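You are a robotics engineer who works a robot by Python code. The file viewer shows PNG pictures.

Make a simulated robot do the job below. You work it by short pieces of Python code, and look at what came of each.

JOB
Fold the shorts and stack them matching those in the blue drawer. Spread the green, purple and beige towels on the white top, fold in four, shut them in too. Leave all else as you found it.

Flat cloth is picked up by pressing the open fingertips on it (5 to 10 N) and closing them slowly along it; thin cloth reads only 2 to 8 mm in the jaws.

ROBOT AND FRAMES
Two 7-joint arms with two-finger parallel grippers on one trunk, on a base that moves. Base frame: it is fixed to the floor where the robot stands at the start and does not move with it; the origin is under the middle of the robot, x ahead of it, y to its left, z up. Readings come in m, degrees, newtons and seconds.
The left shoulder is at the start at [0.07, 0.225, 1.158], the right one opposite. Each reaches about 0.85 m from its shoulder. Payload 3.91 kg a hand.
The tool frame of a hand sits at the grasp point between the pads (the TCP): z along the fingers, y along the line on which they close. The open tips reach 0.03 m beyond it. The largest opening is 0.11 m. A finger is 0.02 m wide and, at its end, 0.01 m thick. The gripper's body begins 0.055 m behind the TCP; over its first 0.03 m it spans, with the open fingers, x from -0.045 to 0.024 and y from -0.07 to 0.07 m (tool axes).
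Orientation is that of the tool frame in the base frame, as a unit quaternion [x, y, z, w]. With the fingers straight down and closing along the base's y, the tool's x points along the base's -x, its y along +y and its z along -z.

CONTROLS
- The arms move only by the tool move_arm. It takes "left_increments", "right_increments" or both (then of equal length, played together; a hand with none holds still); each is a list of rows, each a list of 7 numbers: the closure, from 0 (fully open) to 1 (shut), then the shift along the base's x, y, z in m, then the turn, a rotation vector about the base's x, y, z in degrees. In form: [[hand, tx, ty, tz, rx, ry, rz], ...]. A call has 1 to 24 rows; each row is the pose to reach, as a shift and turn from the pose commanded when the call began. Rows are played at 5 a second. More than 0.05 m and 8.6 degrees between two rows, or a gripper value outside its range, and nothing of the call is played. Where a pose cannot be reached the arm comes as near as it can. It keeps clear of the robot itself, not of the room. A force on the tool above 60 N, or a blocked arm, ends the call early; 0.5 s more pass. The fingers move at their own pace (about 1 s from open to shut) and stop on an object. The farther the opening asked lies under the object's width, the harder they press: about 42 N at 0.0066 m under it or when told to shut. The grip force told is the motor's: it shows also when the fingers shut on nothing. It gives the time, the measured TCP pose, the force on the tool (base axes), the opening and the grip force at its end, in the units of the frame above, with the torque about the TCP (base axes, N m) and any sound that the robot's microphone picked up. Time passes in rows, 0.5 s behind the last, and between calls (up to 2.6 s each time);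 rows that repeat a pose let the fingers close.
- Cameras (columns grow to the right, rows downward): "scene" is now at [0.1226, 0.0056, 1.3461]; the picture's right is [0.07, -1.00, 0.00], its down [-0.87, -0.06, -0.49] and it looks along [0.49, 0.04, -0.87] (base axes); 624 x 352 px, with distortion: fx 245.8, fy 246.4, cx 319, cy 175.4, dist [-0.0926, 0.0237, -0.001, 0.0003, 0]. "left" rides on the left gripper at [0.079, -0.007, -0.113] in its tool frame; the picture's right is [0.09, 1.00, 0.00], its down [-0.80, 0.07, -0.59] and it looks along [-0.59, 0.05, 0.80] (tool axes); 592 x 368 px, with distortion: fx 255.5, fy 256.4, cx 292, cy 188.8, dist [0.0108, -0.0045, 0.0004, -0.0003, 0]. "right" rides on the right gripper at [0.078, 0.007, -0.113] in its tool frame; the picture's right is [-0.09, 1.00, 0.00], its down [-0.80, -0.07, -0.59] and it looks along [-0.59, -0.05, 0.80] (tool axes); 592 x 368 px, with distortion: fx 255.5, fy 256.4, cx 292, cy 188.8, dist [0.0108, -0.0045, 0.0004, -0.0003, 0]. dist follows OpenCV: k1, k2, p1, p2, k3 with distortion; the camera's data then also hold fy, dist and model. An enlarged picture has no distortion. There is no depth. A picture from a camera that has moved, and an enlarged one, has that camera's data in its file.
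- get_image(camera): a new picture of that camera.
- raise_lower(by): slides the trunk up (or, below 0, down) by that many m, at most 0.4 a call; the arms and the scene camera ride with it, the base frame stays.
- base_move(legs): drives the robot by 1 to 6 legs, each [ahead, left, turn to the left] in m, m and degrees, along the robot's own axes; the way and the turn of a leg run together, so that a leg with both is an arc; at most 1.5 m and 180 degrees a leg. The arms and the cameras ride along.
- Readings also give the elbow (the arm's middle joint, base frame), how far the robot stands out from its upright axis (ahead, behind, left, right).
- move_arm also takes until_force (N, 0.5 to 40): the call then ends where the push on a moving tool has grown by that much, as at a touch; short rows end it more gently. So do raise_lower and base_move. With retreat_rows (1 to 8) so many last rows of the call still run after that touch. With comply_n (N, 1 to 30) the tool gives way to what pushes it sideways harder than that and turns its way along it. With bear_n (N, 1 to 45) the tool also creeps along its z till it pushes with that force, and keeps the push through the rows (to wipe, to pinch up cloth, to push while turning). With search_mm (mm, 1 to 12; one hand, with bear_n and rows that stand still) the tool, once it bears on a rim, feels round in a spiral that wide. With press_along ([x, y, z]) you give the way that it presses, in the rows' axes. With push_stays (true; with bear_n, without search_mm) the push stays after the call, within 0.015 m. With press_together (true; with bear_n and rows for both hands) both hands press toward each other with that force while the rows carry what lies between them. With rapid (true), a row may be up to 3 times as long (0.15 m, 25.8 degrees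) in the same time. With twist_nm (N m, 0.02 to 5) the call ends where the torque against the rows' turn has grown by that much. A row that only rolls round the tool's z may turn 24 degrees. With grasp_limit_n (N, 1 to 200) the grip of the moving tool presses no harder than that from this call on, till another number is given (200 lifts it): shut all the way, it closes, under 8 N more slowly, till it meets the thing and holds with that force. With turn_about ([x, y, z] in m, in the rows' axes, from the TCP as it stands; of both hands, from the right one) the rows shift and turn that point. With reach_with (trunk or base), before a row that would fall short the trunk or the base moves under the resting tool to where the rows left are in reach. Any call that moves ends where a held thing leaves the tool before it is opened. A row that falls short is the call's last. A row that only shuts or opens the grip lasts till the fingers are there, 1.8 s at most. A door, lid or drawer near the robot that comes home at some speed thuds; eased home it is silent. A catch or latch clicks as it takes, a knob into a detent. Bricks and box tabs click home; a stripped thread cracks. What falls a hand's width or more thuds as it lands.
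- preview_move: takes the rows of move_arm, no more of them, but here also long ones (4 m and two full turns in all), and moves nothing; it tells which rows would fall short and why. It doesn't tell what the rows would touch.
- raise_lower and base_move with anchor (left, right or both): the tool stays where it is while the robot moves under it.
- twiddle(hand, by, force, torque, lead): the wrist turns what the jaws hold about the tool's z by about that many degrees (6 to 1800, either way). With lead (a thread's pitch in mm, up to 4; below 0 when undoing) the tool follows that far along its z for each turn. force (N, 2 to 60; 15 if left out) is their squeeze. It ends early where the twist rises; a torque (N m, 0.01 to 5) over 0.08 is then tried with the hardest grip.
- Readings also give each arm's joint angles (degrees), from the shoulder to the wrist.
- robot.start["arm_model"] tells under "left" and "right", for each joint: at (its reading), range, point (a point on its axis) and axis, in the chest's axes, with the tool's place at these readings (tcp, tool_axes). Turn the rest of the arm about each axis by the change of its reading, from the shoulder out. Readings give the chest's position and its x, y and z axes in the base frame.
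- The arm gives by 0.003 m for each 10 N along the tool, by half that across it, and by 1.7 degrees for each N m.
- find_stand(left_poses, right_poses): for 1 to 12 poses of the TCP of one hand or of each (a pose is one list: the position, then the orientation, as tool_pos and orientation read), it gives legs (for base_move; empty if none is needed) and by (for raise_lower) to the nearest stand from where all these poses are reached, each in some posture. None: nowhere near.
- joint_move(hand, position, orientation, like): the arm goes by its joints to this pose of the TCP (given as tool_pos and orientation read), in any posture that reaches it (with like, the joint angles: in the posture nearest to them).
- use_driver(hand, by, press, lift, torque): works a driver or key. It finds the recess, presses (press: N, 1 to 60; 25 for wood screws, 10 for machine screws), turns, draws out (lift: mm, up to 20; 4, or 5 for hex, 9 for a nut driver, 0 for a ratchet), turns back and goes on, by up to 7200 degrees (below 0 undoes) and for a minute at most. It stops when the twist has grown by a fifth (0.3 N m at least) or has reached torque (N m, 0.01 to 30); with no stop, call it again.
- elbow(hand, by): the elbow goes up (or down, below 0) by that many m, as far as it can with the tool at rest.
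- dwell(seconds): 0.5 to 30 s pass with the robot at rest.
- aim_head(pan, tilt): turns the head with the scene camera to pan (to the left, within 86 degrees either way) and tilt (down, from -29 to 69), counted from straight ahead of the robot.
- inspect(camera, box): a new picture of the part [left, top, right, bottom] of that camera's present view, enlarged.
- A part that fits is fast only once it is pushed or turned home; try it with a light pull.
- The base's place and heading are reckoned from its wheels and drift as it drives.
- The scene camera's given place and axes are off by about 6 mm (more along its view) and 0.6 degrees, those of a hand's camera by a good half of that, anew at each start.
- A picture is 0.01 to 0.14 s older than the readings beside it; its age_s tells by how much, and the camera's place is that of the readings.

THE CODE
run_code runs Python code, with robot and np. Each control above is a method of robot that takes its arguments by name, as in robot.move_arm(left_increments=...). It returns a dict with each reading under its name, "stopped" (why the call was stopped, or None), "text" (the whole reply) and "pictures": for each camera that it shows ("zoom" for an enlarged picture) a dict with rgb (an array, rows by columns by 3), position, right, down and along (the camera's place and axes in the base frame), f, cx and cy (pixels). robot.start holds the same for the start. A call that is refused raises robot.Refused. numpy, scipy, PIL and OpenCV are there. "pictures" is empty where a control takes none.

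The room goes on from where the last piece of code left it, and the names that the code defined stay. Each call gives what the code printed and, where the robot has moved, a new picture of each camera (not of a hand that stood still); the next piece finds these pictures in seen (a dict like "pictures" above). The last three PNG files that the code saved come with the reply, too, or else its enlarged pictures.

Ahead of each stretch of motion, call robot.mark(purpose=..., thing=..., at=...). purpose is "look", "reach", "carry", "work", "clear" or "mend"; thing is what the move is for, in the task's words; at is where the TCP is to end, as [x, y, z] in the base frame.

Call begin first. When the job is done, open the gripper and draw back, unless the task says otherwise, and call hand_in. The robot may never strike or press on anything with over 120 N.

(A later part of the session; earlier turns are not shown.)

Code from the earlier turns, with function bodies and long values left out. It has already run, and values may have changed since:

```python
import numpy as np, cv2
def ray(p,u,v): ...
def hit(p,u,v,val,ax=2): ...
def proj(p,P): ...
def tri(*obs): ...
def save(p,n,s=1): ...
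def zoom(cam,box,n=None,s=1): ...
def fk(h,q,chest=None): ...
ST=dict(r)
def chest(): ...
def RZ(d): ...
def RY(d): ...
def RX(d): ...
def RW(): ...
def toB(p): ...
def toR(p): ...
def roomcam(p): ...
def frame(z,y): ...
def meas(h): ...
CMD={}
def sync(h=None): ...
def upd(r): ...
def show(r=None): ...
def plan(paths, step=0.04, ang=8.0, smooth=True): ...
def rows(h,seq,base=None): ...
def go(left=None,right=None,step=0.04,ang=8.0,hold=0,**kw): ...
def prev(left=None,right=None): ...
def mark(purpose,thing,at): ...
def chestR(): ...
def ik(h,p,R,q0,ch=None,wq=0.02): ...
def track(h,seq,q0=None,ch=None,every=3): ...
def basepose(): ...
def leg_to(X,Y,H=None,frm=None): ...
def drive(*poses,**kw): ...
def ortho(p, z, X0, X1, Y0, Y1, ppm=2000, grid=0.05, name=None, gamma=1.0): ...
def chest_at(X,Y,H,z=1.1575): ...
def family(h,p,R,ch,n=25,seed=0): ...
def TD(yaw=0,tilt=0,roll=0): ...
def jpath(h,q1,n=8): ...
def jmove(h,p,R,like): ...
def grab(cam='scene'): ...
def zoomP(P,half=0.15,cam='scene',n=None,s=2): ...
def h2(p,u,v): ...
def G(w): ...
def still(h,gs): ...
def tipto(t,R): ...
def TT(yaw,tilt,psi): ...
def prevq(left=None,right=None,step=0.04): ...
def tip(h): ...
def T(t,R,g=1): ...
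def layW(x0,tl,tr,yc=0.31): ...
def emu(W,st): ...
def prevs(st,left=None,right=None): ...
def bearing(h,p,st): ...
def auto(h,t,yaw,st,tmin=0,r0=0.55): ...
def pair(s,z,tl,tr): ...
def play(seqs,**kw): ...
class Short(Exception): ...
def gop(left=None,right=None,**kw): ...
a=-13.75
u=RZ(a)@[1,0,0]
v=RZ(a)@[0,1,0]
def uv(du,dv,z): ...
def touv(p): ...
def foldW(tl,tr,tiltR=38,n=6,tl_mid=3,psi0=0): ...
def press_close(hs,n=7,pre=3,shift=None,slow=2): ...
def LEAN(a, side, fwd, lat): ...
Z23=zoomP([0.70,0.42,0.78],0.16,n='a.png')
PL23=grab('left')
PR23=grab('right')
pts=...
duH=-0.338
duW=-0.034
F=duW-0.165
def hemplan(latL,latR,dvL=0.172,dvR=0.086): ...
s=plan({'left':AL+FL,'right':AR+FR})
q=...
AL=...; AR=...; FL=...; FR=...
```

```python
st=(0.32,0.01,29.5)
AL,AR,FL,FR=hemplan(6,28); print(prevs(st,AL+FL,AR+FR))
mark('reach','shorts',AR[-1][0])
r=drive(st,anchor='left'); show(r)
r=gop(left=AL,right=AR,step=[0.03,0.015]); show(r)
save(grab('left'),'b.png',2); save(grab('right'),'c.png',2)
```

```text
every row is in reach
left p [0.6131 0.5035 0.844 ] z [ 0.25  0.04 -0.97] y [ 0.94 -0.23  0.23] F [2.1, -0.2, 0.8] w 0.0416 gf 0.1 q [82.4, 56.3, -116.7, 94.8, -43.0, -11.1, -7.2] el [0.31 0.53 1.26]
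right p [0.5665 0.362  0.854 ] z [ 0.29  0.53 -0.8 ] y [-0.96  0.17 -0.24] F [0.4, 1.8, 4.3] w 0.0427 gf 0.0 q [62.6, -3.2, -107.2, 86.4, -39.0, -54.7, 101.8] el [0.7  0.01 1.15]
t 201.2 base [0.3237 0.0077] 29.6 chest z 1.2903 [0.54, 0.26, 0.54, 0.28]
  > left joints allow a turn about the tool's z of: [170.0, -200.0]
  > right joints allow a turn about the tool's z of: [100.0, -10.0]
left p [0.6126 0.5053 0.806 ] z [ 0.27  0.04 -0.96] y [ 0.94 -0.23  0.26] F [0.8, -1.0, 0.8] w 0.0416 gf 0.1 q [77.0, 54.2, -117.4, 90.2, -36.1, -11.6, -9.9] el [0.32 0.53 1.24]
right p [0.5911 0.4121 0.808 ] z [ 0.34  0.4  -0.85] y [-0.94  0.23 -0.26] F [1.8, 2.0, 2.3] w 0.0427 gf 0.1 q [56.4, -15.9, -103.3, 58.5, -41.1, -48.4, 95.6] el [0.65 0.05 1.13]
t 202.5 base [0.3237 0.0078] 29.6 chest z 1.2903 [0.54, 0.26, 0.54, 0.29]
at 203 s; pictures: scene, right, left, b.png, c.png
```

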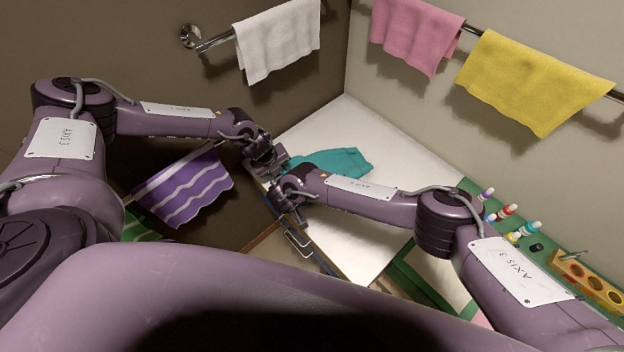

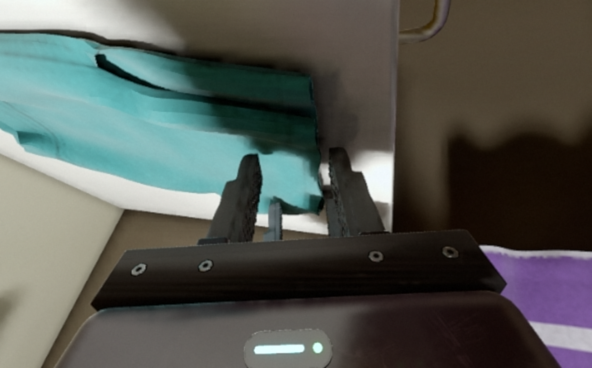

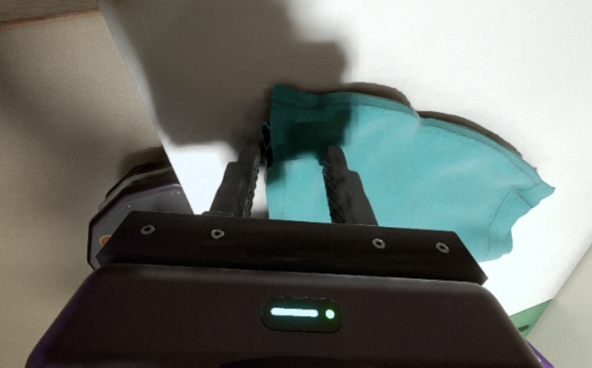

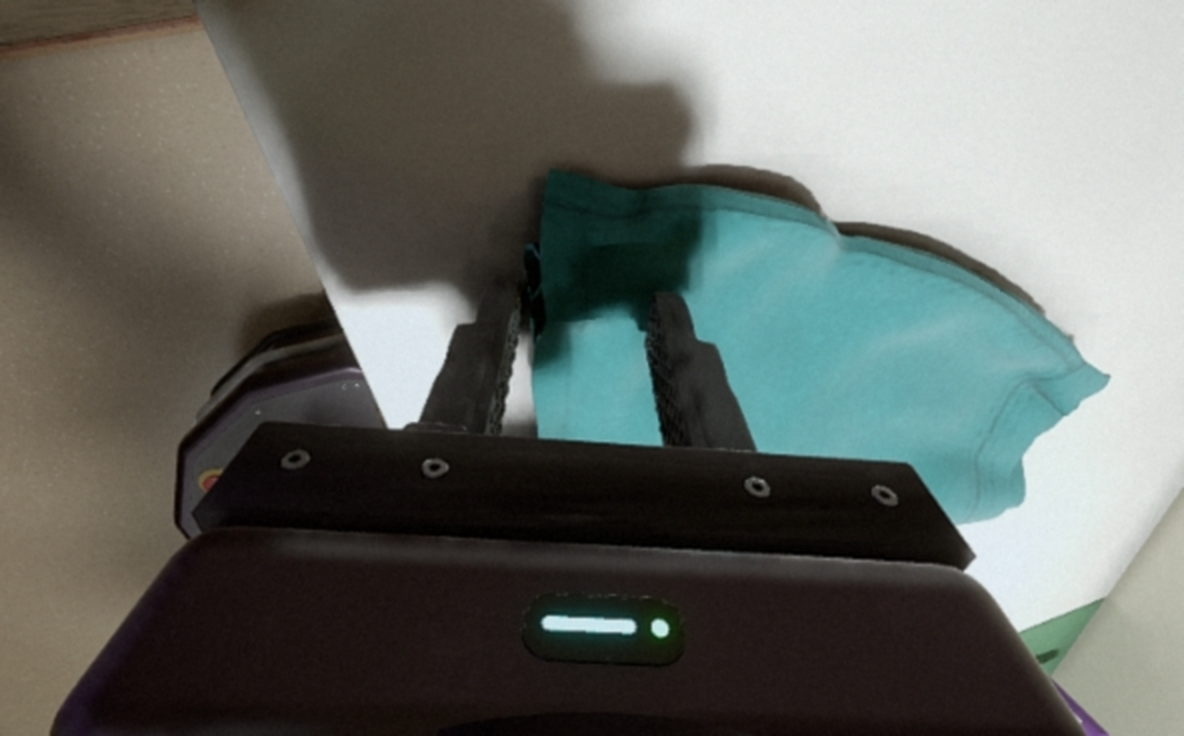

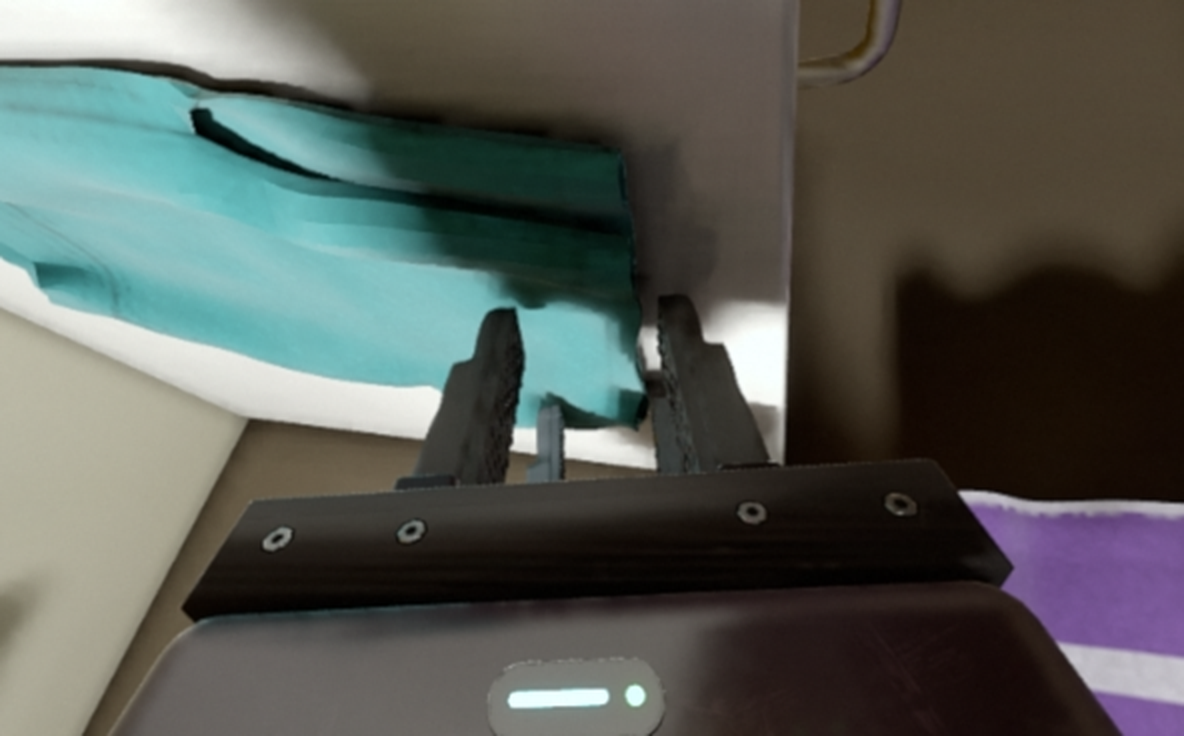

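```python
r=press_close(['left','right'],n=8,pre=5,shift={'left':0.002*u,'right':0.003*u-0.007*v}); show(r)
print(touv(tip('left')),tip('left')[2],touv(tip('right')),tip('right')[2])
dvL=touv(tip('left'))[1]; dvR=touv(tip('right'))[1]
AL,AR,FL,FR=hemplan(6,28,dvL,dvR)
mark('work','shorts',FL[-1][0])
r=gop(left=FL[:1],right=FR[:1],step=0.012); show(r)
def gam(p,g=0.6): return (255*(p['rgb']/255.)**g).astype(np.uint8)
save(gam(zoom('left',[200,40,400,170])),'b.png',2); save(gam(zoom('right',[150,30,400,220])),'c.png',2)
```

```text
> left joints allow a turn about the tool's z of: [170.0, -200.0]
  > right joints allow a turn about the tool's z of: [100.0, -10.0]
left p [0.6163 0.5051 0.795 ] z [ 0.28  0.04 -0.96] y [ 0.94 -0.23  0.26] F [1.8, 0.8, 8.1] w 0.0036 gf 13.6 q [75.2, 52.7, -117.1, 87.7, -34.4, -11.1, -10.5] el [0.32 0.53 1.23]
right p [0.5915 0.4044 0.7948] z [ 0.34  0.4  -0.85] y [-0.94  0.23 -0.26] F [0.9, 1.0, 8.2] w 0.0032 gf 7.7 q [55.3, -15.2, -104.8, 58.2, -38.8, -47.9, 94.5] el [0.65 0.05 1.12]
t 210.3 base [0.3237 0.0078] 29.6 chest z 1.2903 [0.54, 0.26, 0.53, 0.29]
(np.float64(-0.321349424785687), np.float64(0.17187045078384028)) 0.7662327256601106 (np.float64(-0.3224065262034197), np.float64(0.07901740427401334)) 0.7692192211350489
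  > left joints allow a turn about the tool's z of: [180.0, -190.0]
  > right joints allow a turn about the tool's z of: [140.0, -80.0]
left p [0.6238 0.5033 0.8417] z [ 0.22  0.05 -0.97] y [ 0.95 -0.23  0.21] F [1.6, 0.6, 0.3] w 0.0035 gf 13.3 q [81.1, 53.3, -114.5, 91.8, -45.9, -11.0, -6.6] el [0.32 0.53 1.25]
right p [0.6021 0.4012 0.8432] z [ 0.29  0.41 -0.86] y [-0.95  0.23 -0.21] F [0.9, 0.9, 2.6] w 0.0018 gf 42.3 q [58.0, -9.6, -96.6, 68.2, -46.9, -49.7, 97.0] el [0.67 0.03 1.13]
t 211.8 base [0.3237 0.0078] 29.6 chest z 1.2903 [0.55, 0.26, 0.53, 0.29]
at 212 s; pictures: scene, right, left, b.png, c.png
```

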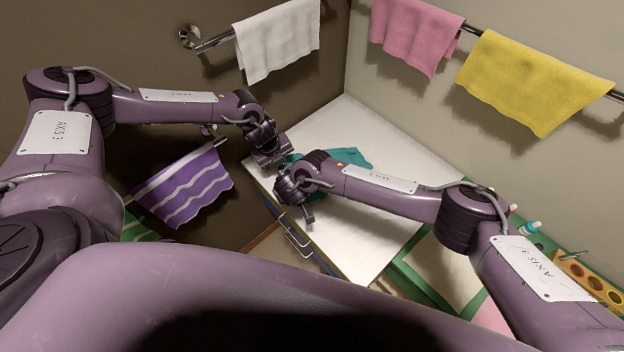

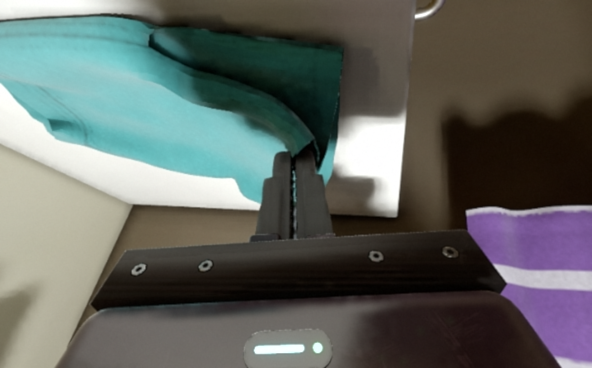

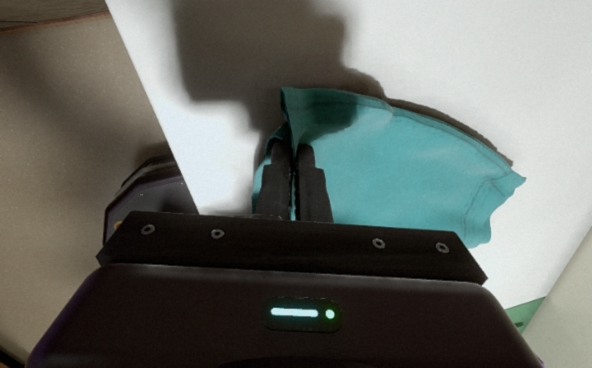

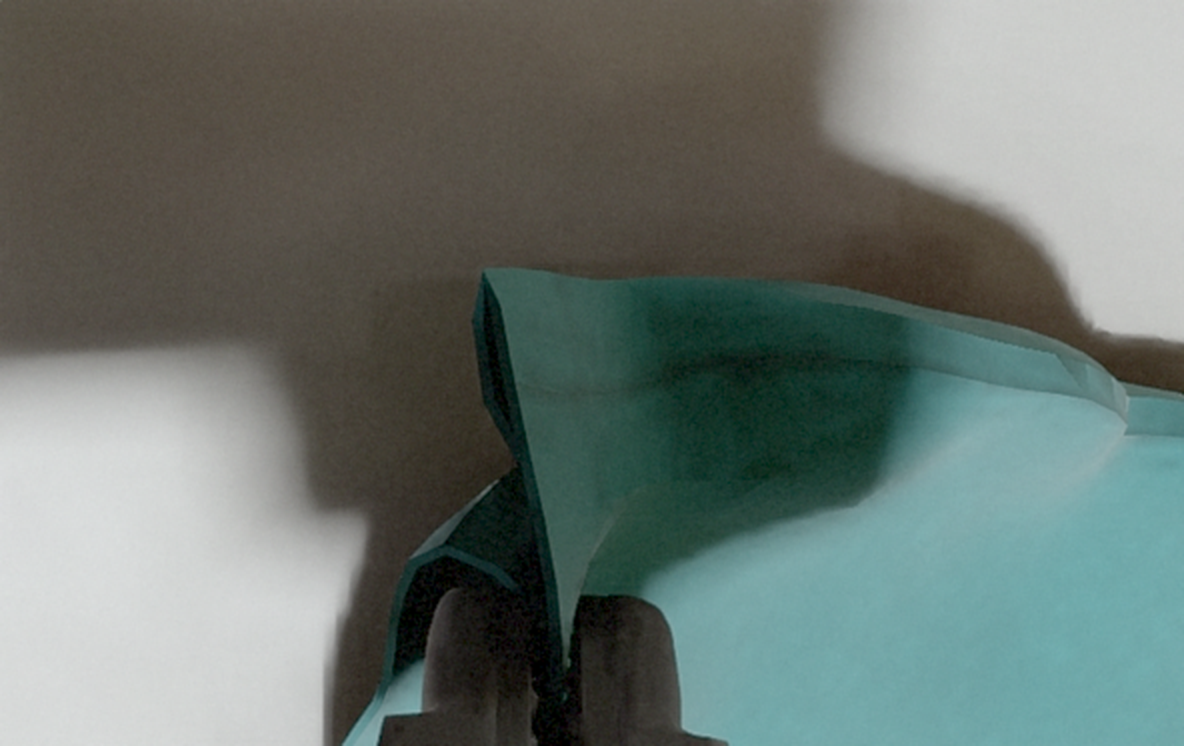

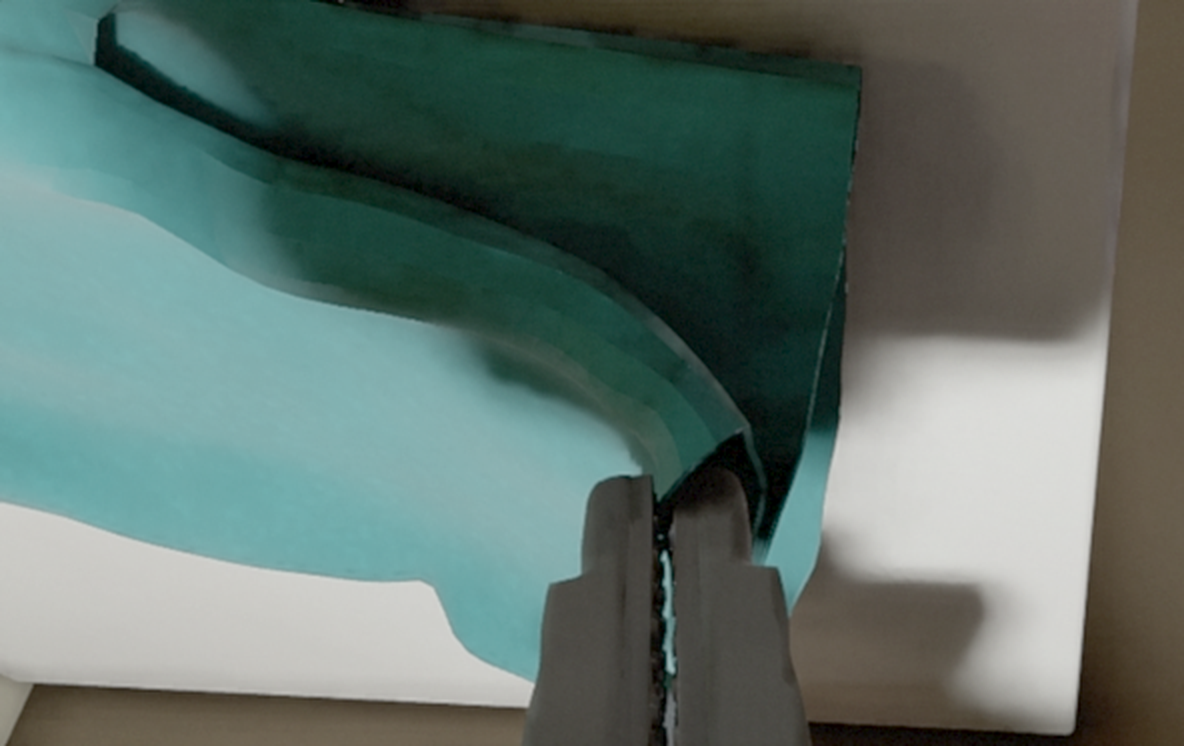

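```python
mark('mend','shorts',uv(-0.18,0.02,0.80))
r=gop(left=[T(uv(-0.327,dvL,0.774),LEAN(a,1,12,6))],right=[T(uv(-0.328,dvR,0.778),LEAN(a,-1,12,28))],step=0.015)
r=go(right=[(None,None,G(0.025))])
RN=TT(a,22,a+80)
r=gop(right=[T(uv(-0.335,dvR-0.01,0.815),LEAN(a,-1,12,28),G(0.03)),T(uv(-0.185,0.01,0.825),RN,G(0.05))],step=[0.025,0.04]); show(r)
PR24=grab('right'); save(PR24,'a.png',2)
```

```text
  > right joints allow a turn about the tool's z of: [100.0, -360.0]
left p [0.6109 0.5064 0.8005] z [ 0.22  0.05 -0.97] y [ 0.95 -0.23  0.21] F [1.9, 0.1, 1.0] w 0.0036 gf 13.5 q [76.0, 52.2, -115.9, 87.8, -39.9, -11.3, -9.5] el [0.32 0.53 1.23]
right p [0.7157 0.3051 0.8501] z [ 0.15  0.34 -0.93] y [0.21 0.91 0.37] F [2.0, -0.7, 3.9] w 0.0488 gf 0.2 q [31.6, 8.1, -50.4, 80.7, -56.0, -61.0, 150.6] el [ 0.65 -0.09  1.04]
t 217.5 base [0.3237 0.0078] 29.6 chest z 1.2902 [0.54, 0.26, 0.53, 0.33]
at 218 s; pictures: scene, right, left, a.png
```

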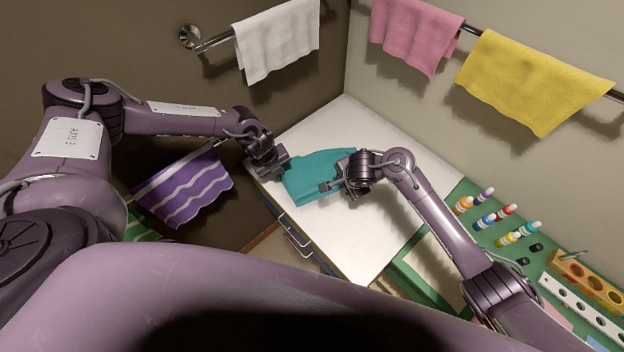

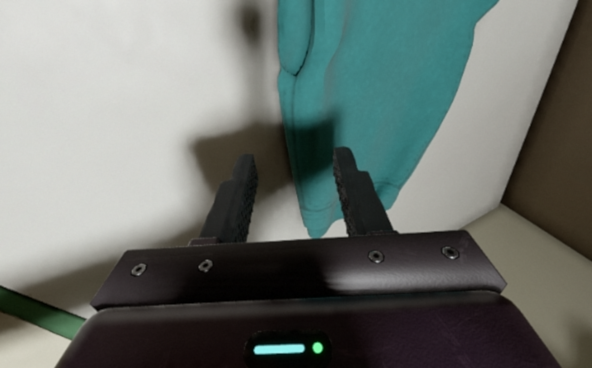

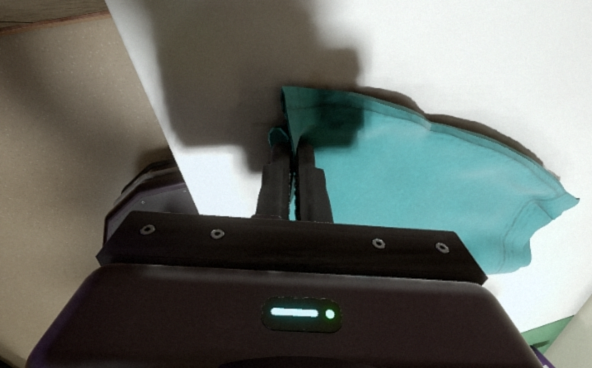

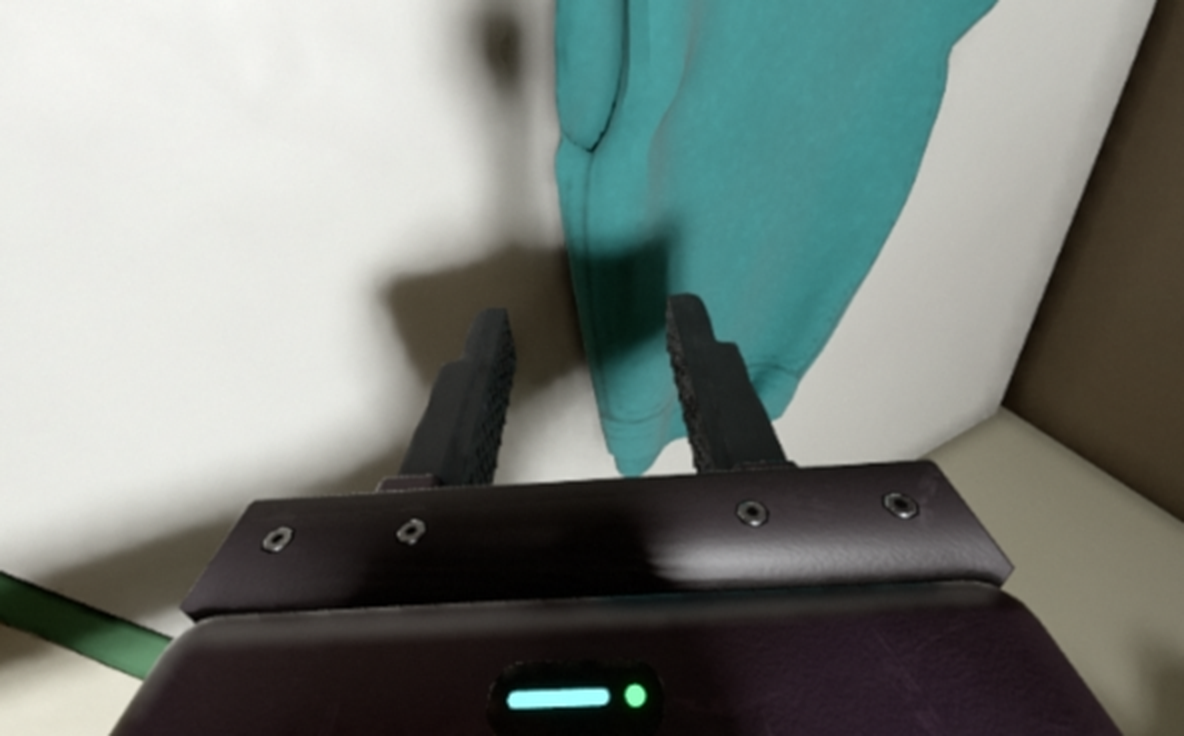

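```python
for uu,vv in ((556,170),(578,300),(603,420),(592,150)): print(np.round(touv(hit(PR24,uu/2,vv/2,0.769)),4))
n0=touv(hit(PR24,572/2,265/2,0.769)); print(n0)
r=gop(right=[T(uv(-0.16,n0[1]+0.012,0.779),RN,G(0.05))],step=0.025)
save(grab('right'),'a.png',2)
r=press_close(['right'],n=5,pre=4); show(r)
save(grab('right'),'b.png',2)
```

```text
[-0.2093  0.0209]
[-0.1531  0.0243]
[-0.0757  0.0315]
[-0.2136  0.0355]
(np.float64(-0.17033207549596246), np.float64(0.023187740317083212))
  > right joints allow a turn about the tool's z of: [80.0, -360.0]
left p [0.6108 0.5064 0.8005] z [ 0.22  0.05 -0.97] y [ 0.95 -0.23  0.21] F [1.6, 0.3, 1.5] w 0.0036 gf 13.9 q [76.0, 52.2, -115.9, 87.9, -39.9, -11.3, -9.5] el [0.32 0.53 1.23]
right p [0.7459 0.3246 0.7939] z [ 0.15  0.34 -0.93] y [0.21 0.91 0.37] F [2.9, 2.9, 5.7] w 0.008 gf 10.0 q [35.7, 6.0, -57.0, 65.5, -41.3, -50.9, 139.4] el [ 0.66 -0.08  1.05]
t 225.7 base [0.3237 0.0078] 29.6 chest z 1.2903 [0.56, 0.26, 0.53, 0.32]
at 226 s; pictures: scene, right, a.png, b.png
```

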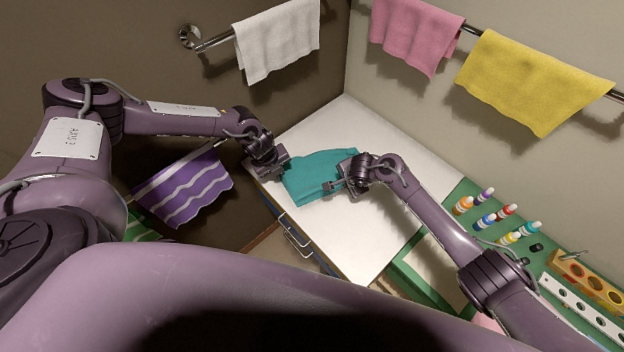

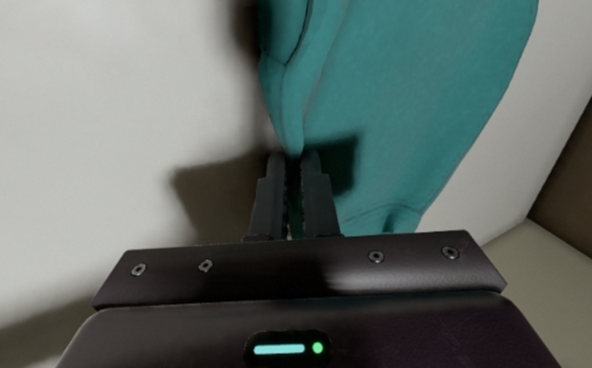

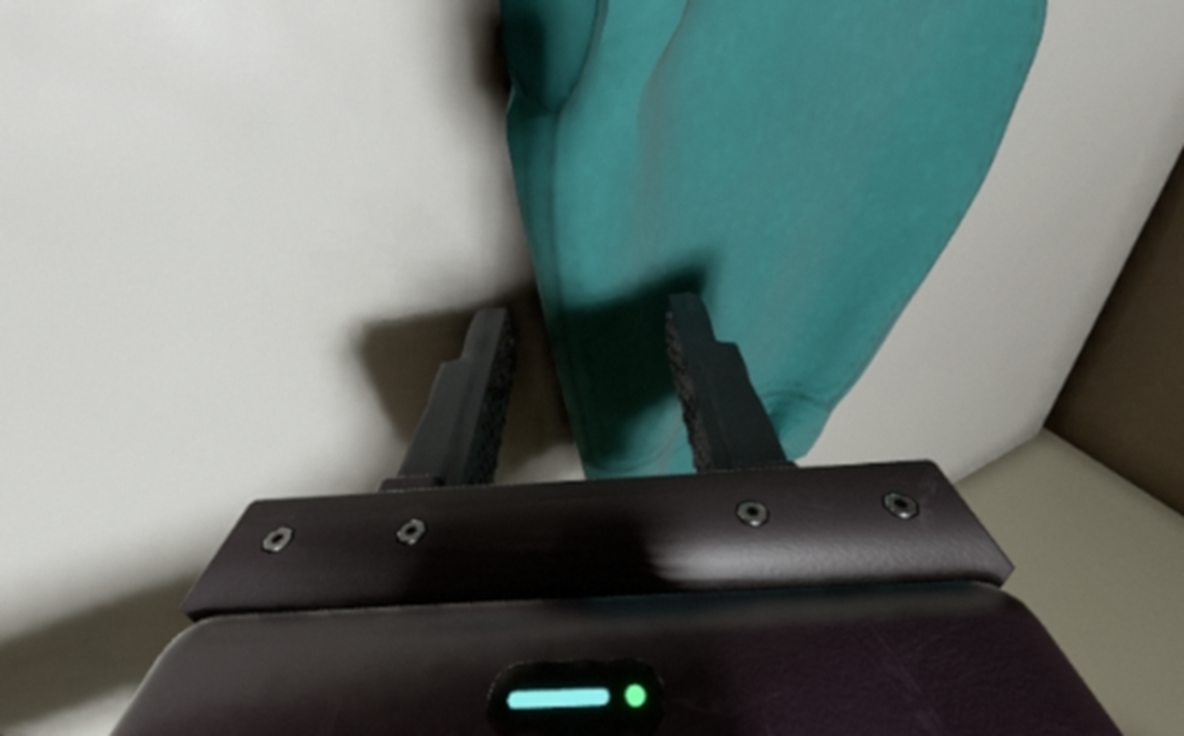

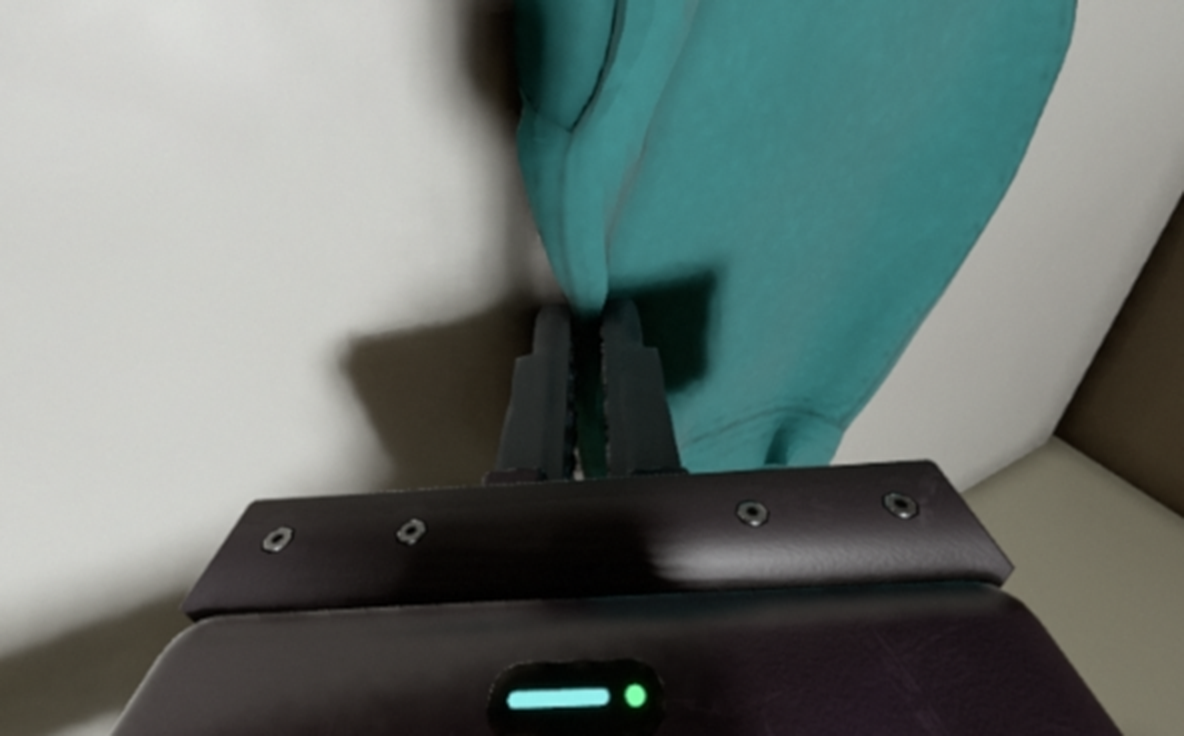

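```python
Hc=uv(-0.338,0.125,0)
def rig(h,ang,to,dz=0,g=1):
    t=tip(h); R=CMD[h][1]; return T(RZ(ang)@(t-Hc)+np.array([*to,dz]),RZ(ang)@R,g)
WL=[rig('left',0,Hc[:2]+[0,-0.004],0.002),rig('left',13,(0.572,0.28),0.003),rig('left',13,(0.516,0.27),0.002)]
WR=[rig('right',0,Hc[:2]+[0,-0.006],0.008),rig('right',13,(0.572,0.278),0.008),rig('right',13,(0.516,0.269),0.006)]
mark('mend','shorts',WL[-1][0])
r=gop(left=WL,right=WR,step=[0.008,0.016,0.012]); show(r)
Z25=zoomP([0.66,0.26,0.77],0.17,n='a.png')
save(grab('left'),'b.png',2); save(grab('right'),'c.png',2)
```

```text
> left joints allow a turn about the tool's z of: [210.0, -330.0]
  > right joints allow a turn about the tool's z of: [120.0, -360.0]
left p [0.5198 0.3132 0.8033] z [ 0.21  0.09 -0.97] y [ 0.98 -0.01  0.21] F [1.4, 0.4, 0.1] w 0.0035 gf 13.3 q [67.2, 49.1, -117.1, 117.6, -44.9, -43.4, 25.7] el [0.33 0.52 1.2 ]
right p [0.6921 0.1647 0.8007] z [ 0.07  0.37 -0.93] y [0.   0.93 0.37] F [2.6, 1.1, 6.3] w 0.0026 gf 41.9 q [19.8, 33.7, -54.5, 101.1, -49.0, -47.4, 138.8] el [ 0.65 -0.24  1.05]
t 229.7 base [0.3237 0.0078] 29.6 chest z 1.2905 [0.43, 0.26, 0.52, 0.46]
at 230 s; pictures: scene, right, left, a.png, b.png, c.png
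```

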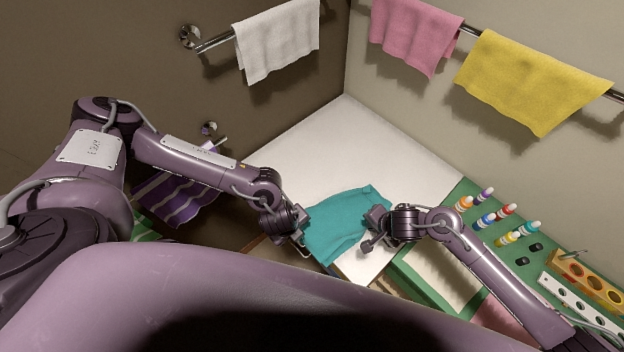

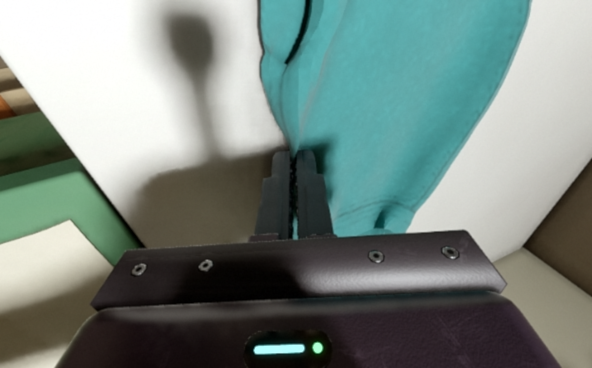

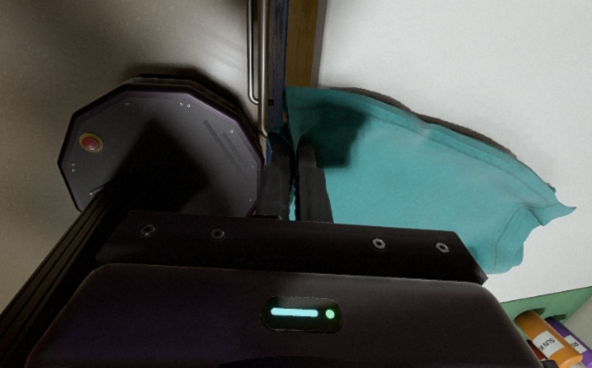

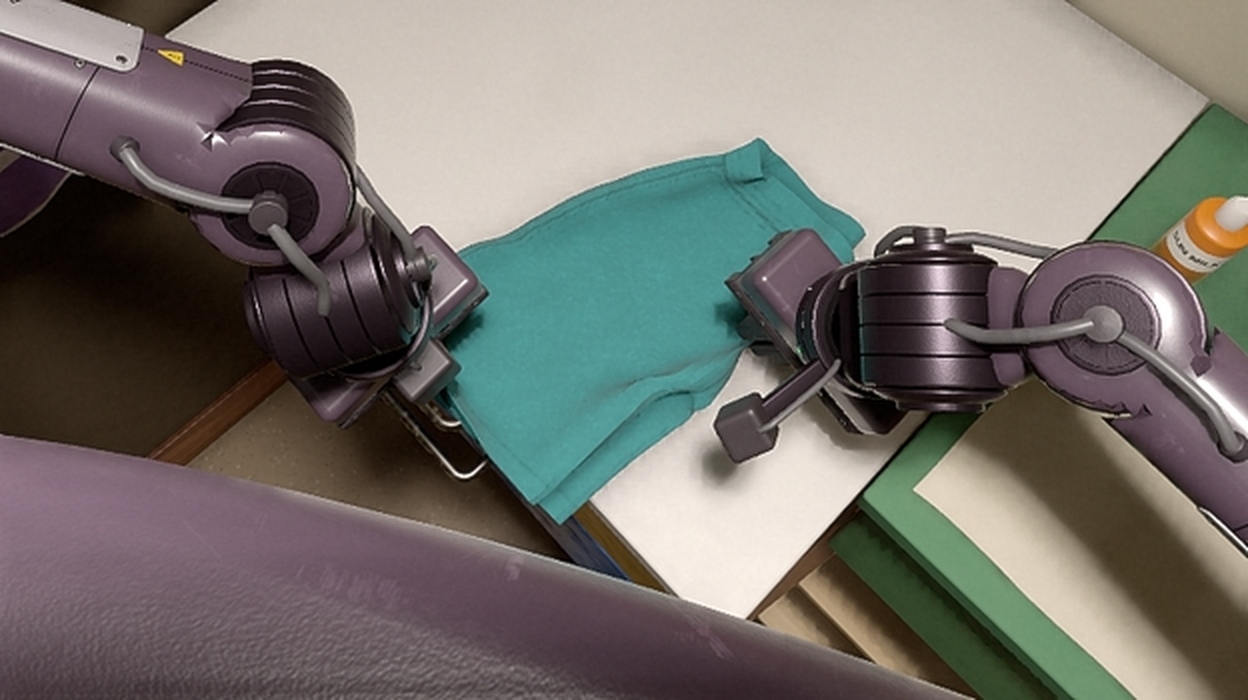

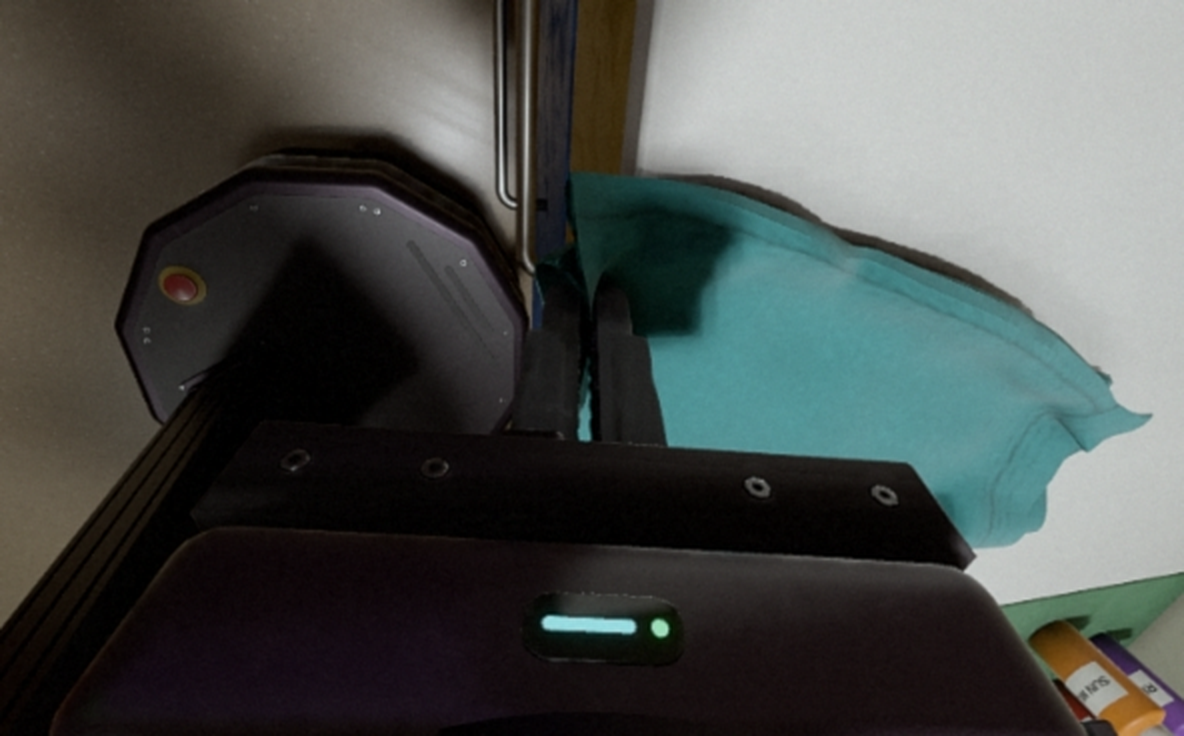

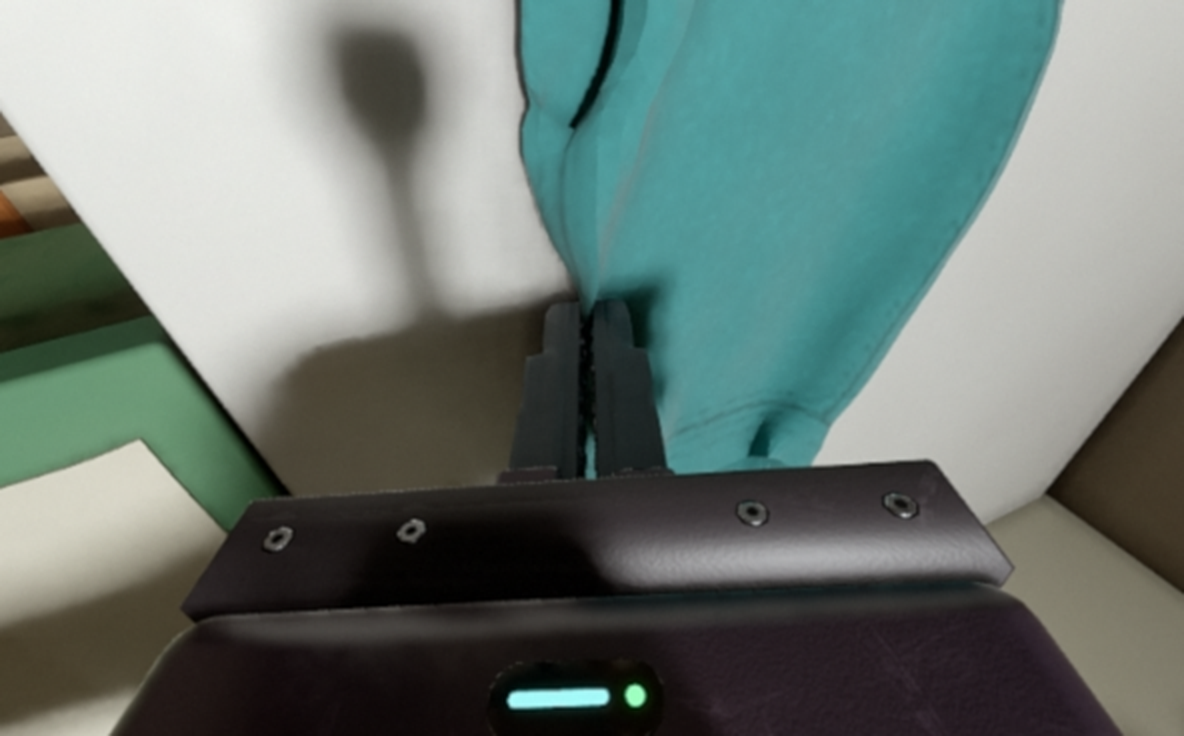

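```python
tl=tip('left'); Rl=CMD['left'][1]; tr=tip('right'); Rr=CMD['right'][1]
mark('clear','shorts',[0.50,0.31,0.87])
r=go(left=[(None,None,G(0.022))],right=[(None,None,G(0.025))])
r=gop(left=[T(tl+[-0.015,0,0.004],Rl,G(0.022)),T(tl+[-0.02,0.02,0.075],LEAN(0,1,20,0),G(0.05))],right=[T(tr+[0,-0.022,-0.001],Rr,G(0.025)),T(tr+[-0.02,-0.04,0.075],TT(0,22,60),G(0.05))],step=[0.012,0.03]); show(r)
Z26=zoomP([0.66,0.26,0.77],0.17,n='a.png')
_=ortho(Z26,0.770,0.48,0.86,0.10,0.42,2400,name='b.png')
```

```text
> left joints allow a turn about the tool's z of: [190.0, -160.0]
  > right joints allow a turn about the tool's z of: [180.0, -360.0]
left p [0.496  0.3368 0.8769] z [ 0.33 -0.   -0.94] y [ 0.94 -0.    0.33] F [2.7, 1.1, 0.3] w 0.0505 gf 0.0 q [75.5, 72.6, -119.6, 133.3, -35.3, -37.3, 9.8] el [0.22 0.53 1.25]
right p [0.6694 0.1269 0.8747] z [ 0.18  0.33 -0.93] y [-0.03  0.94  0.33] F [1.9, 1.0, 3.4] w 0.05 gf 0.0 q [18.3, 37.5, -49.8, 119.4, -68.3, -59.5, 157.7] el [ 0.66 -0.26  1.06]
t 232.5 base [0.3237 0.0078] 29.6 chest z 1.29 [0.39, 0.26, 0.58, 0.47]
at 232 s; pictures: scene, right, left, a.png, b.png
```

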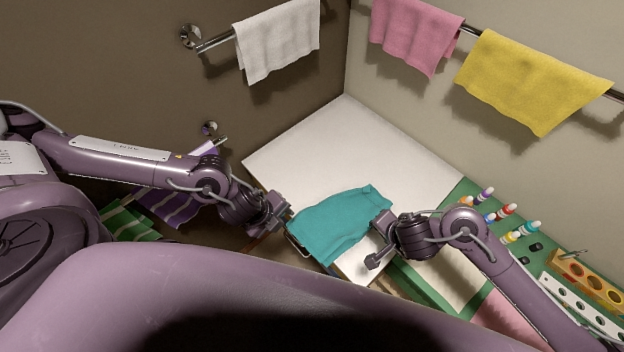

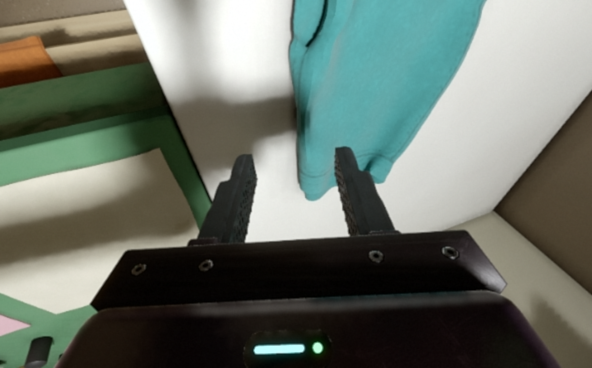

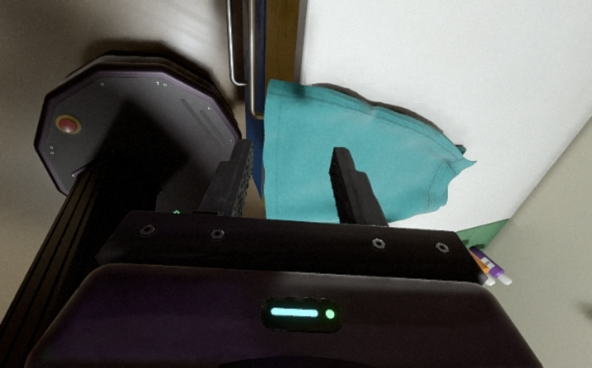

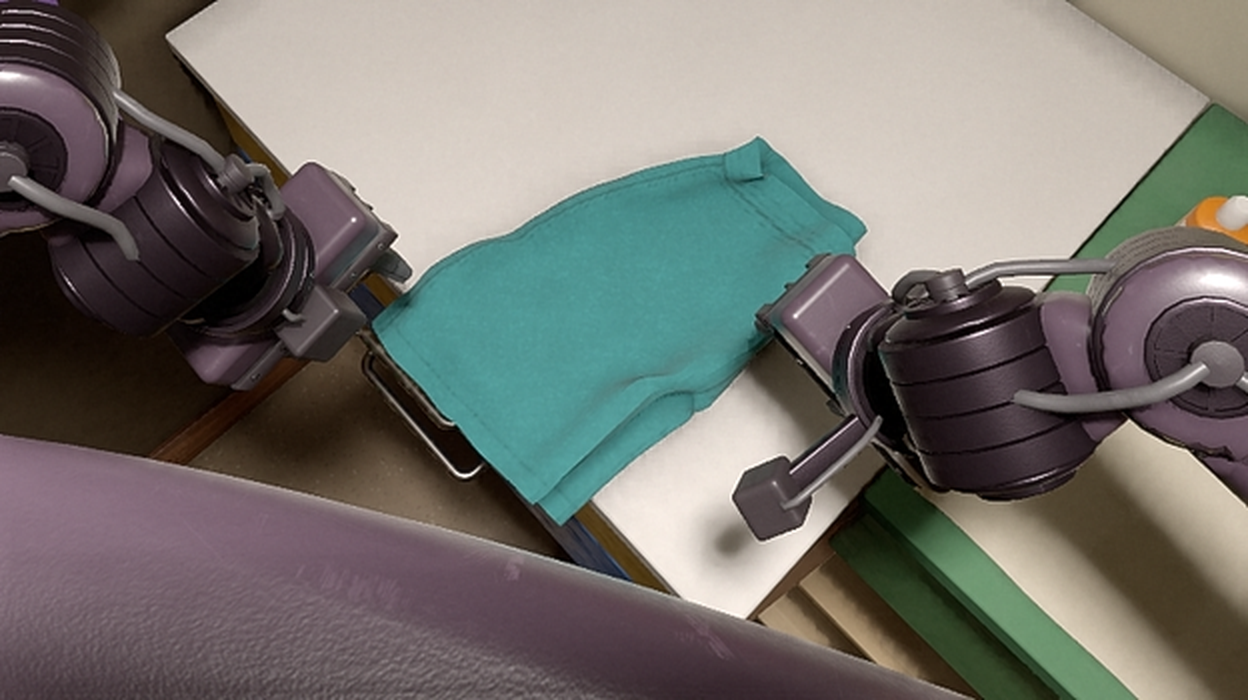

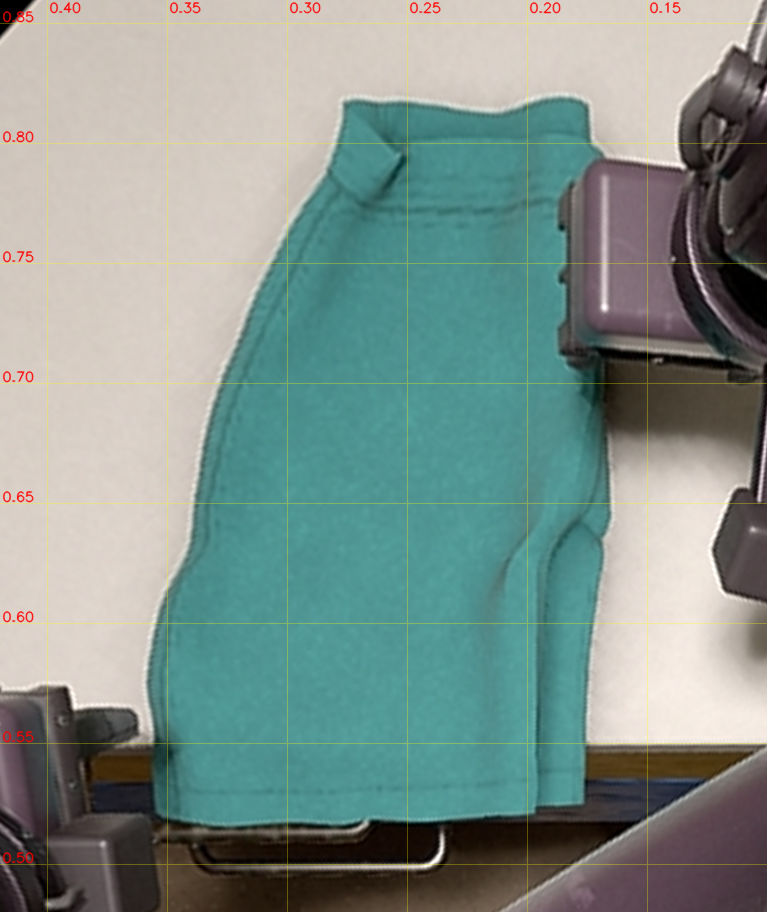

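```python
stS=(0.03,0.02,22)
def sideW(fwd=65):
    RL_=LEAN(0,1,fwd,-5); RR_=LEAN(0,-1,fwd,25)
    pre=[T([0.47,0.32,0.88],RL_,G(0.05)),T([0.47,0.18,0.88],RR_,G(0.05))]
    gr=[T([0.541,0.318,0.762],RL_,G(0.05)),T([0.541,0.212,0.762],RR_,G(0.05))]
    return pre,gr
pre,gr=sideW()
chS=chest_at(*stS,1.29)
for h,w,g,q0 in (('left',pre[0],gr[0],[-10,15,-15,90,10,-20,-80]),('right',pre[1],gr[1],[-10,15,-15,90,0,-20,0])):
    f=family(h,g[0],g[1],chS,25); f.sort(key=lambda a:a[1][3][2]); print(h)
    for q,P in f[:9]: print(q.round(0),P[3].round(2))
```

```text
left
[ -1.   0.  -3.  72. -22.  -7. -95.] [0.02 0.26 0.99]
[ -1.   2.  -6.  72. -20.  -6. -92.] [0.02 0.27 0.99]
[  -1.   -9.   10.   71.  -29.  -12. -108.] [0.04 0.22 0.99]
[  1.  12. -20.  73. -11.  -3. -80.] [0.01 0.31 1.  ]
[  3.  15. -26.  73.  -8.  -3. -74.] [0.01 0.33 1.  ]
[  6.  20. -34.  73.  -3.  -2. -67.] [0.02 0.35 1.01]
[   4.  -23.   32.   69.  -38.  -22. -127.] [0.08 0.17 1.01]
[   4.  -23.   32.   69.  -38.  -22. -127.] [0.08 0.17 1.01]
[  8.  23. -40.  73.   1.  -2. -62.] [0.02 0.37 1.01]
right
[ -1.   0. -42.  69.  34.  -5. -67.] [ 0.18 -0.15  0.99]
[ -2.  -2. -38.  70.  31.  -3. -70.] [ 0.17 -0.14  0.99]
[  6.   6. -56.  68.  41. -12. -54.] [ 0.22 -0.16  0.99]
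[ -7. -10. -25.  71.  22.   1. -82.] [ 0.14 -0.12  1.  ]
[ -8. -12. -21.  71.  19.   3. -86.] [ 0.13 -0.11  1.  ]
[-11. -20. -10.  72.  10.   5. -97.] [ 0.11 -0.08  1.01]
[ -11.  -23.   -6.   72.    6.    5. -102.] [ 0.1  -0.07  1.02]
[ -11.  -23.   -6.   72.    6.    5. -102.] [ 0.1  -0.07  1.02]
[ -11.  -23.   -6.   72.    6.    5. -102.] [ 0.1  -0.07  1.02]
at 232 s; pictures: none, as the robot has not moved
```

```python
eL=emu([pre[0]],stS)[0]; eR=emu([pre[1]],stS)[0]
eL=(eL[0]+[0,0,0.03],eL[1]); eR=(eR[0]+[0,0,0.03],eR[1])
qL,e1,e2,P=ik('left',*eL,[0,10,-15,90,-12,-10,-85]); print(eL[0],qL.round(0),e1); jpath('left',qL)
qR,e1,e2,P=ik('right',*eR,[0,10,-50,90,35,-20,-50]); print(eR[0],qR.round(0),e1); jpath('right',qR)
```

```text
[0.6926 0.3627 0.9226] [-17.  17.  -8. 113. -20. -24. -73.] 0.0041586235578581834
0.0 el [0.22 0.53 1.25] wr [0.43 0.34 1.06] tcp [0.49 0.34 0.88] cam [0.46 0.44 0.98]
0.14 el [0.25 0.53 1.22] wr [0.47 0.31 1.06] tcp [0.55 0.28 0.89] cam [0.53 0.39 0.99]
0.29 el [0.27 0.51 1.17] wr [0.5  0.27 1.06] tcp [0.61 0.22 0.91] cam [0.59 0.34 1.  ]
0.43 el [0.28 0.49 1.12] wr [0.54 0.25 1.07] tcp [0.66 0.18 0.95] cam [0.63 0.31 1.02]
0.57 el [0.27 0.45 1.07] wr [0.56 0.25 1.08] tcp [0.7  0.17 0.98] cam [0.66 0.3  1.04]
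0.71 el [0.25 0.4  1.04] wr [0.57 0.27 1.08] tcp [0.73 0.2  1.  ] cam [0.68 0.33 1.04]
0.86 el [0.21 0.34 1.01] wr [0.56 0.31 1.05] tcp [0.74 0.27 0.98] cam [0.65 0.39 1.02]
1.0 el [0.17 0.28 1.01] wr [0.52 0.36 1.  ] tcp [0.69 0.36 0.92] cam [0.58 0.46 0.97]
[0.7157 0.2091 0.9215] [ -7.  15. -57. 109.  53. -25. -80.] 0.004956330079592688
0.0 el [ 0.66 -0.26  1.06] wr [0.63 0.06 1.05] tcp [0.67 0.13 0.88] cam [0.55 0.09 0.96]
0.14 el [ 0.64 -0.25  1.05] wr [0.62 0.09 1.04] tcp [0.64 0.18 0.88] cam [0.53 0.1  0.95]
0.29 el [ 0.62 -0.24  1.03] wr [0.61 0.11 1.04] tcp [0.62 0.23 0.89] cam [0.54 0.11 0.93]
0.43 el [ 0.6  -0.24  1.02] wr [0.6  0.12 1.03] tcp [0.63 0.26 0.91] cam [0.56 0.12 0.91]
0.57 el [ 0.57 -0.23  1.01] wr [0.6  0.13 1.03] tcp [0.65 0.28 0.92] cam [0.6  0.14 0.9 ]
0.71 el [ 0.55 -0.23  1.  ] wr [0.59 0.13 1.02] tcp [0.67 0.28 0.93] cam [0.64 0.13 0.9 ]
0.86 el [ 0.52 -0.22  1.  ] wr [0.58 0.12 1.01] tcp [0.7  0.25 0.93] cam [0.67 0.1  0.92]
1.0 el [ 0.5  -0.22  1.  ] wr [0.57 0.11 0.99] tcp [0.72 0.21 0.92] cam [0.68 0.06 0.95]
at 232 s; pictures: none, as the robot has not moved
```

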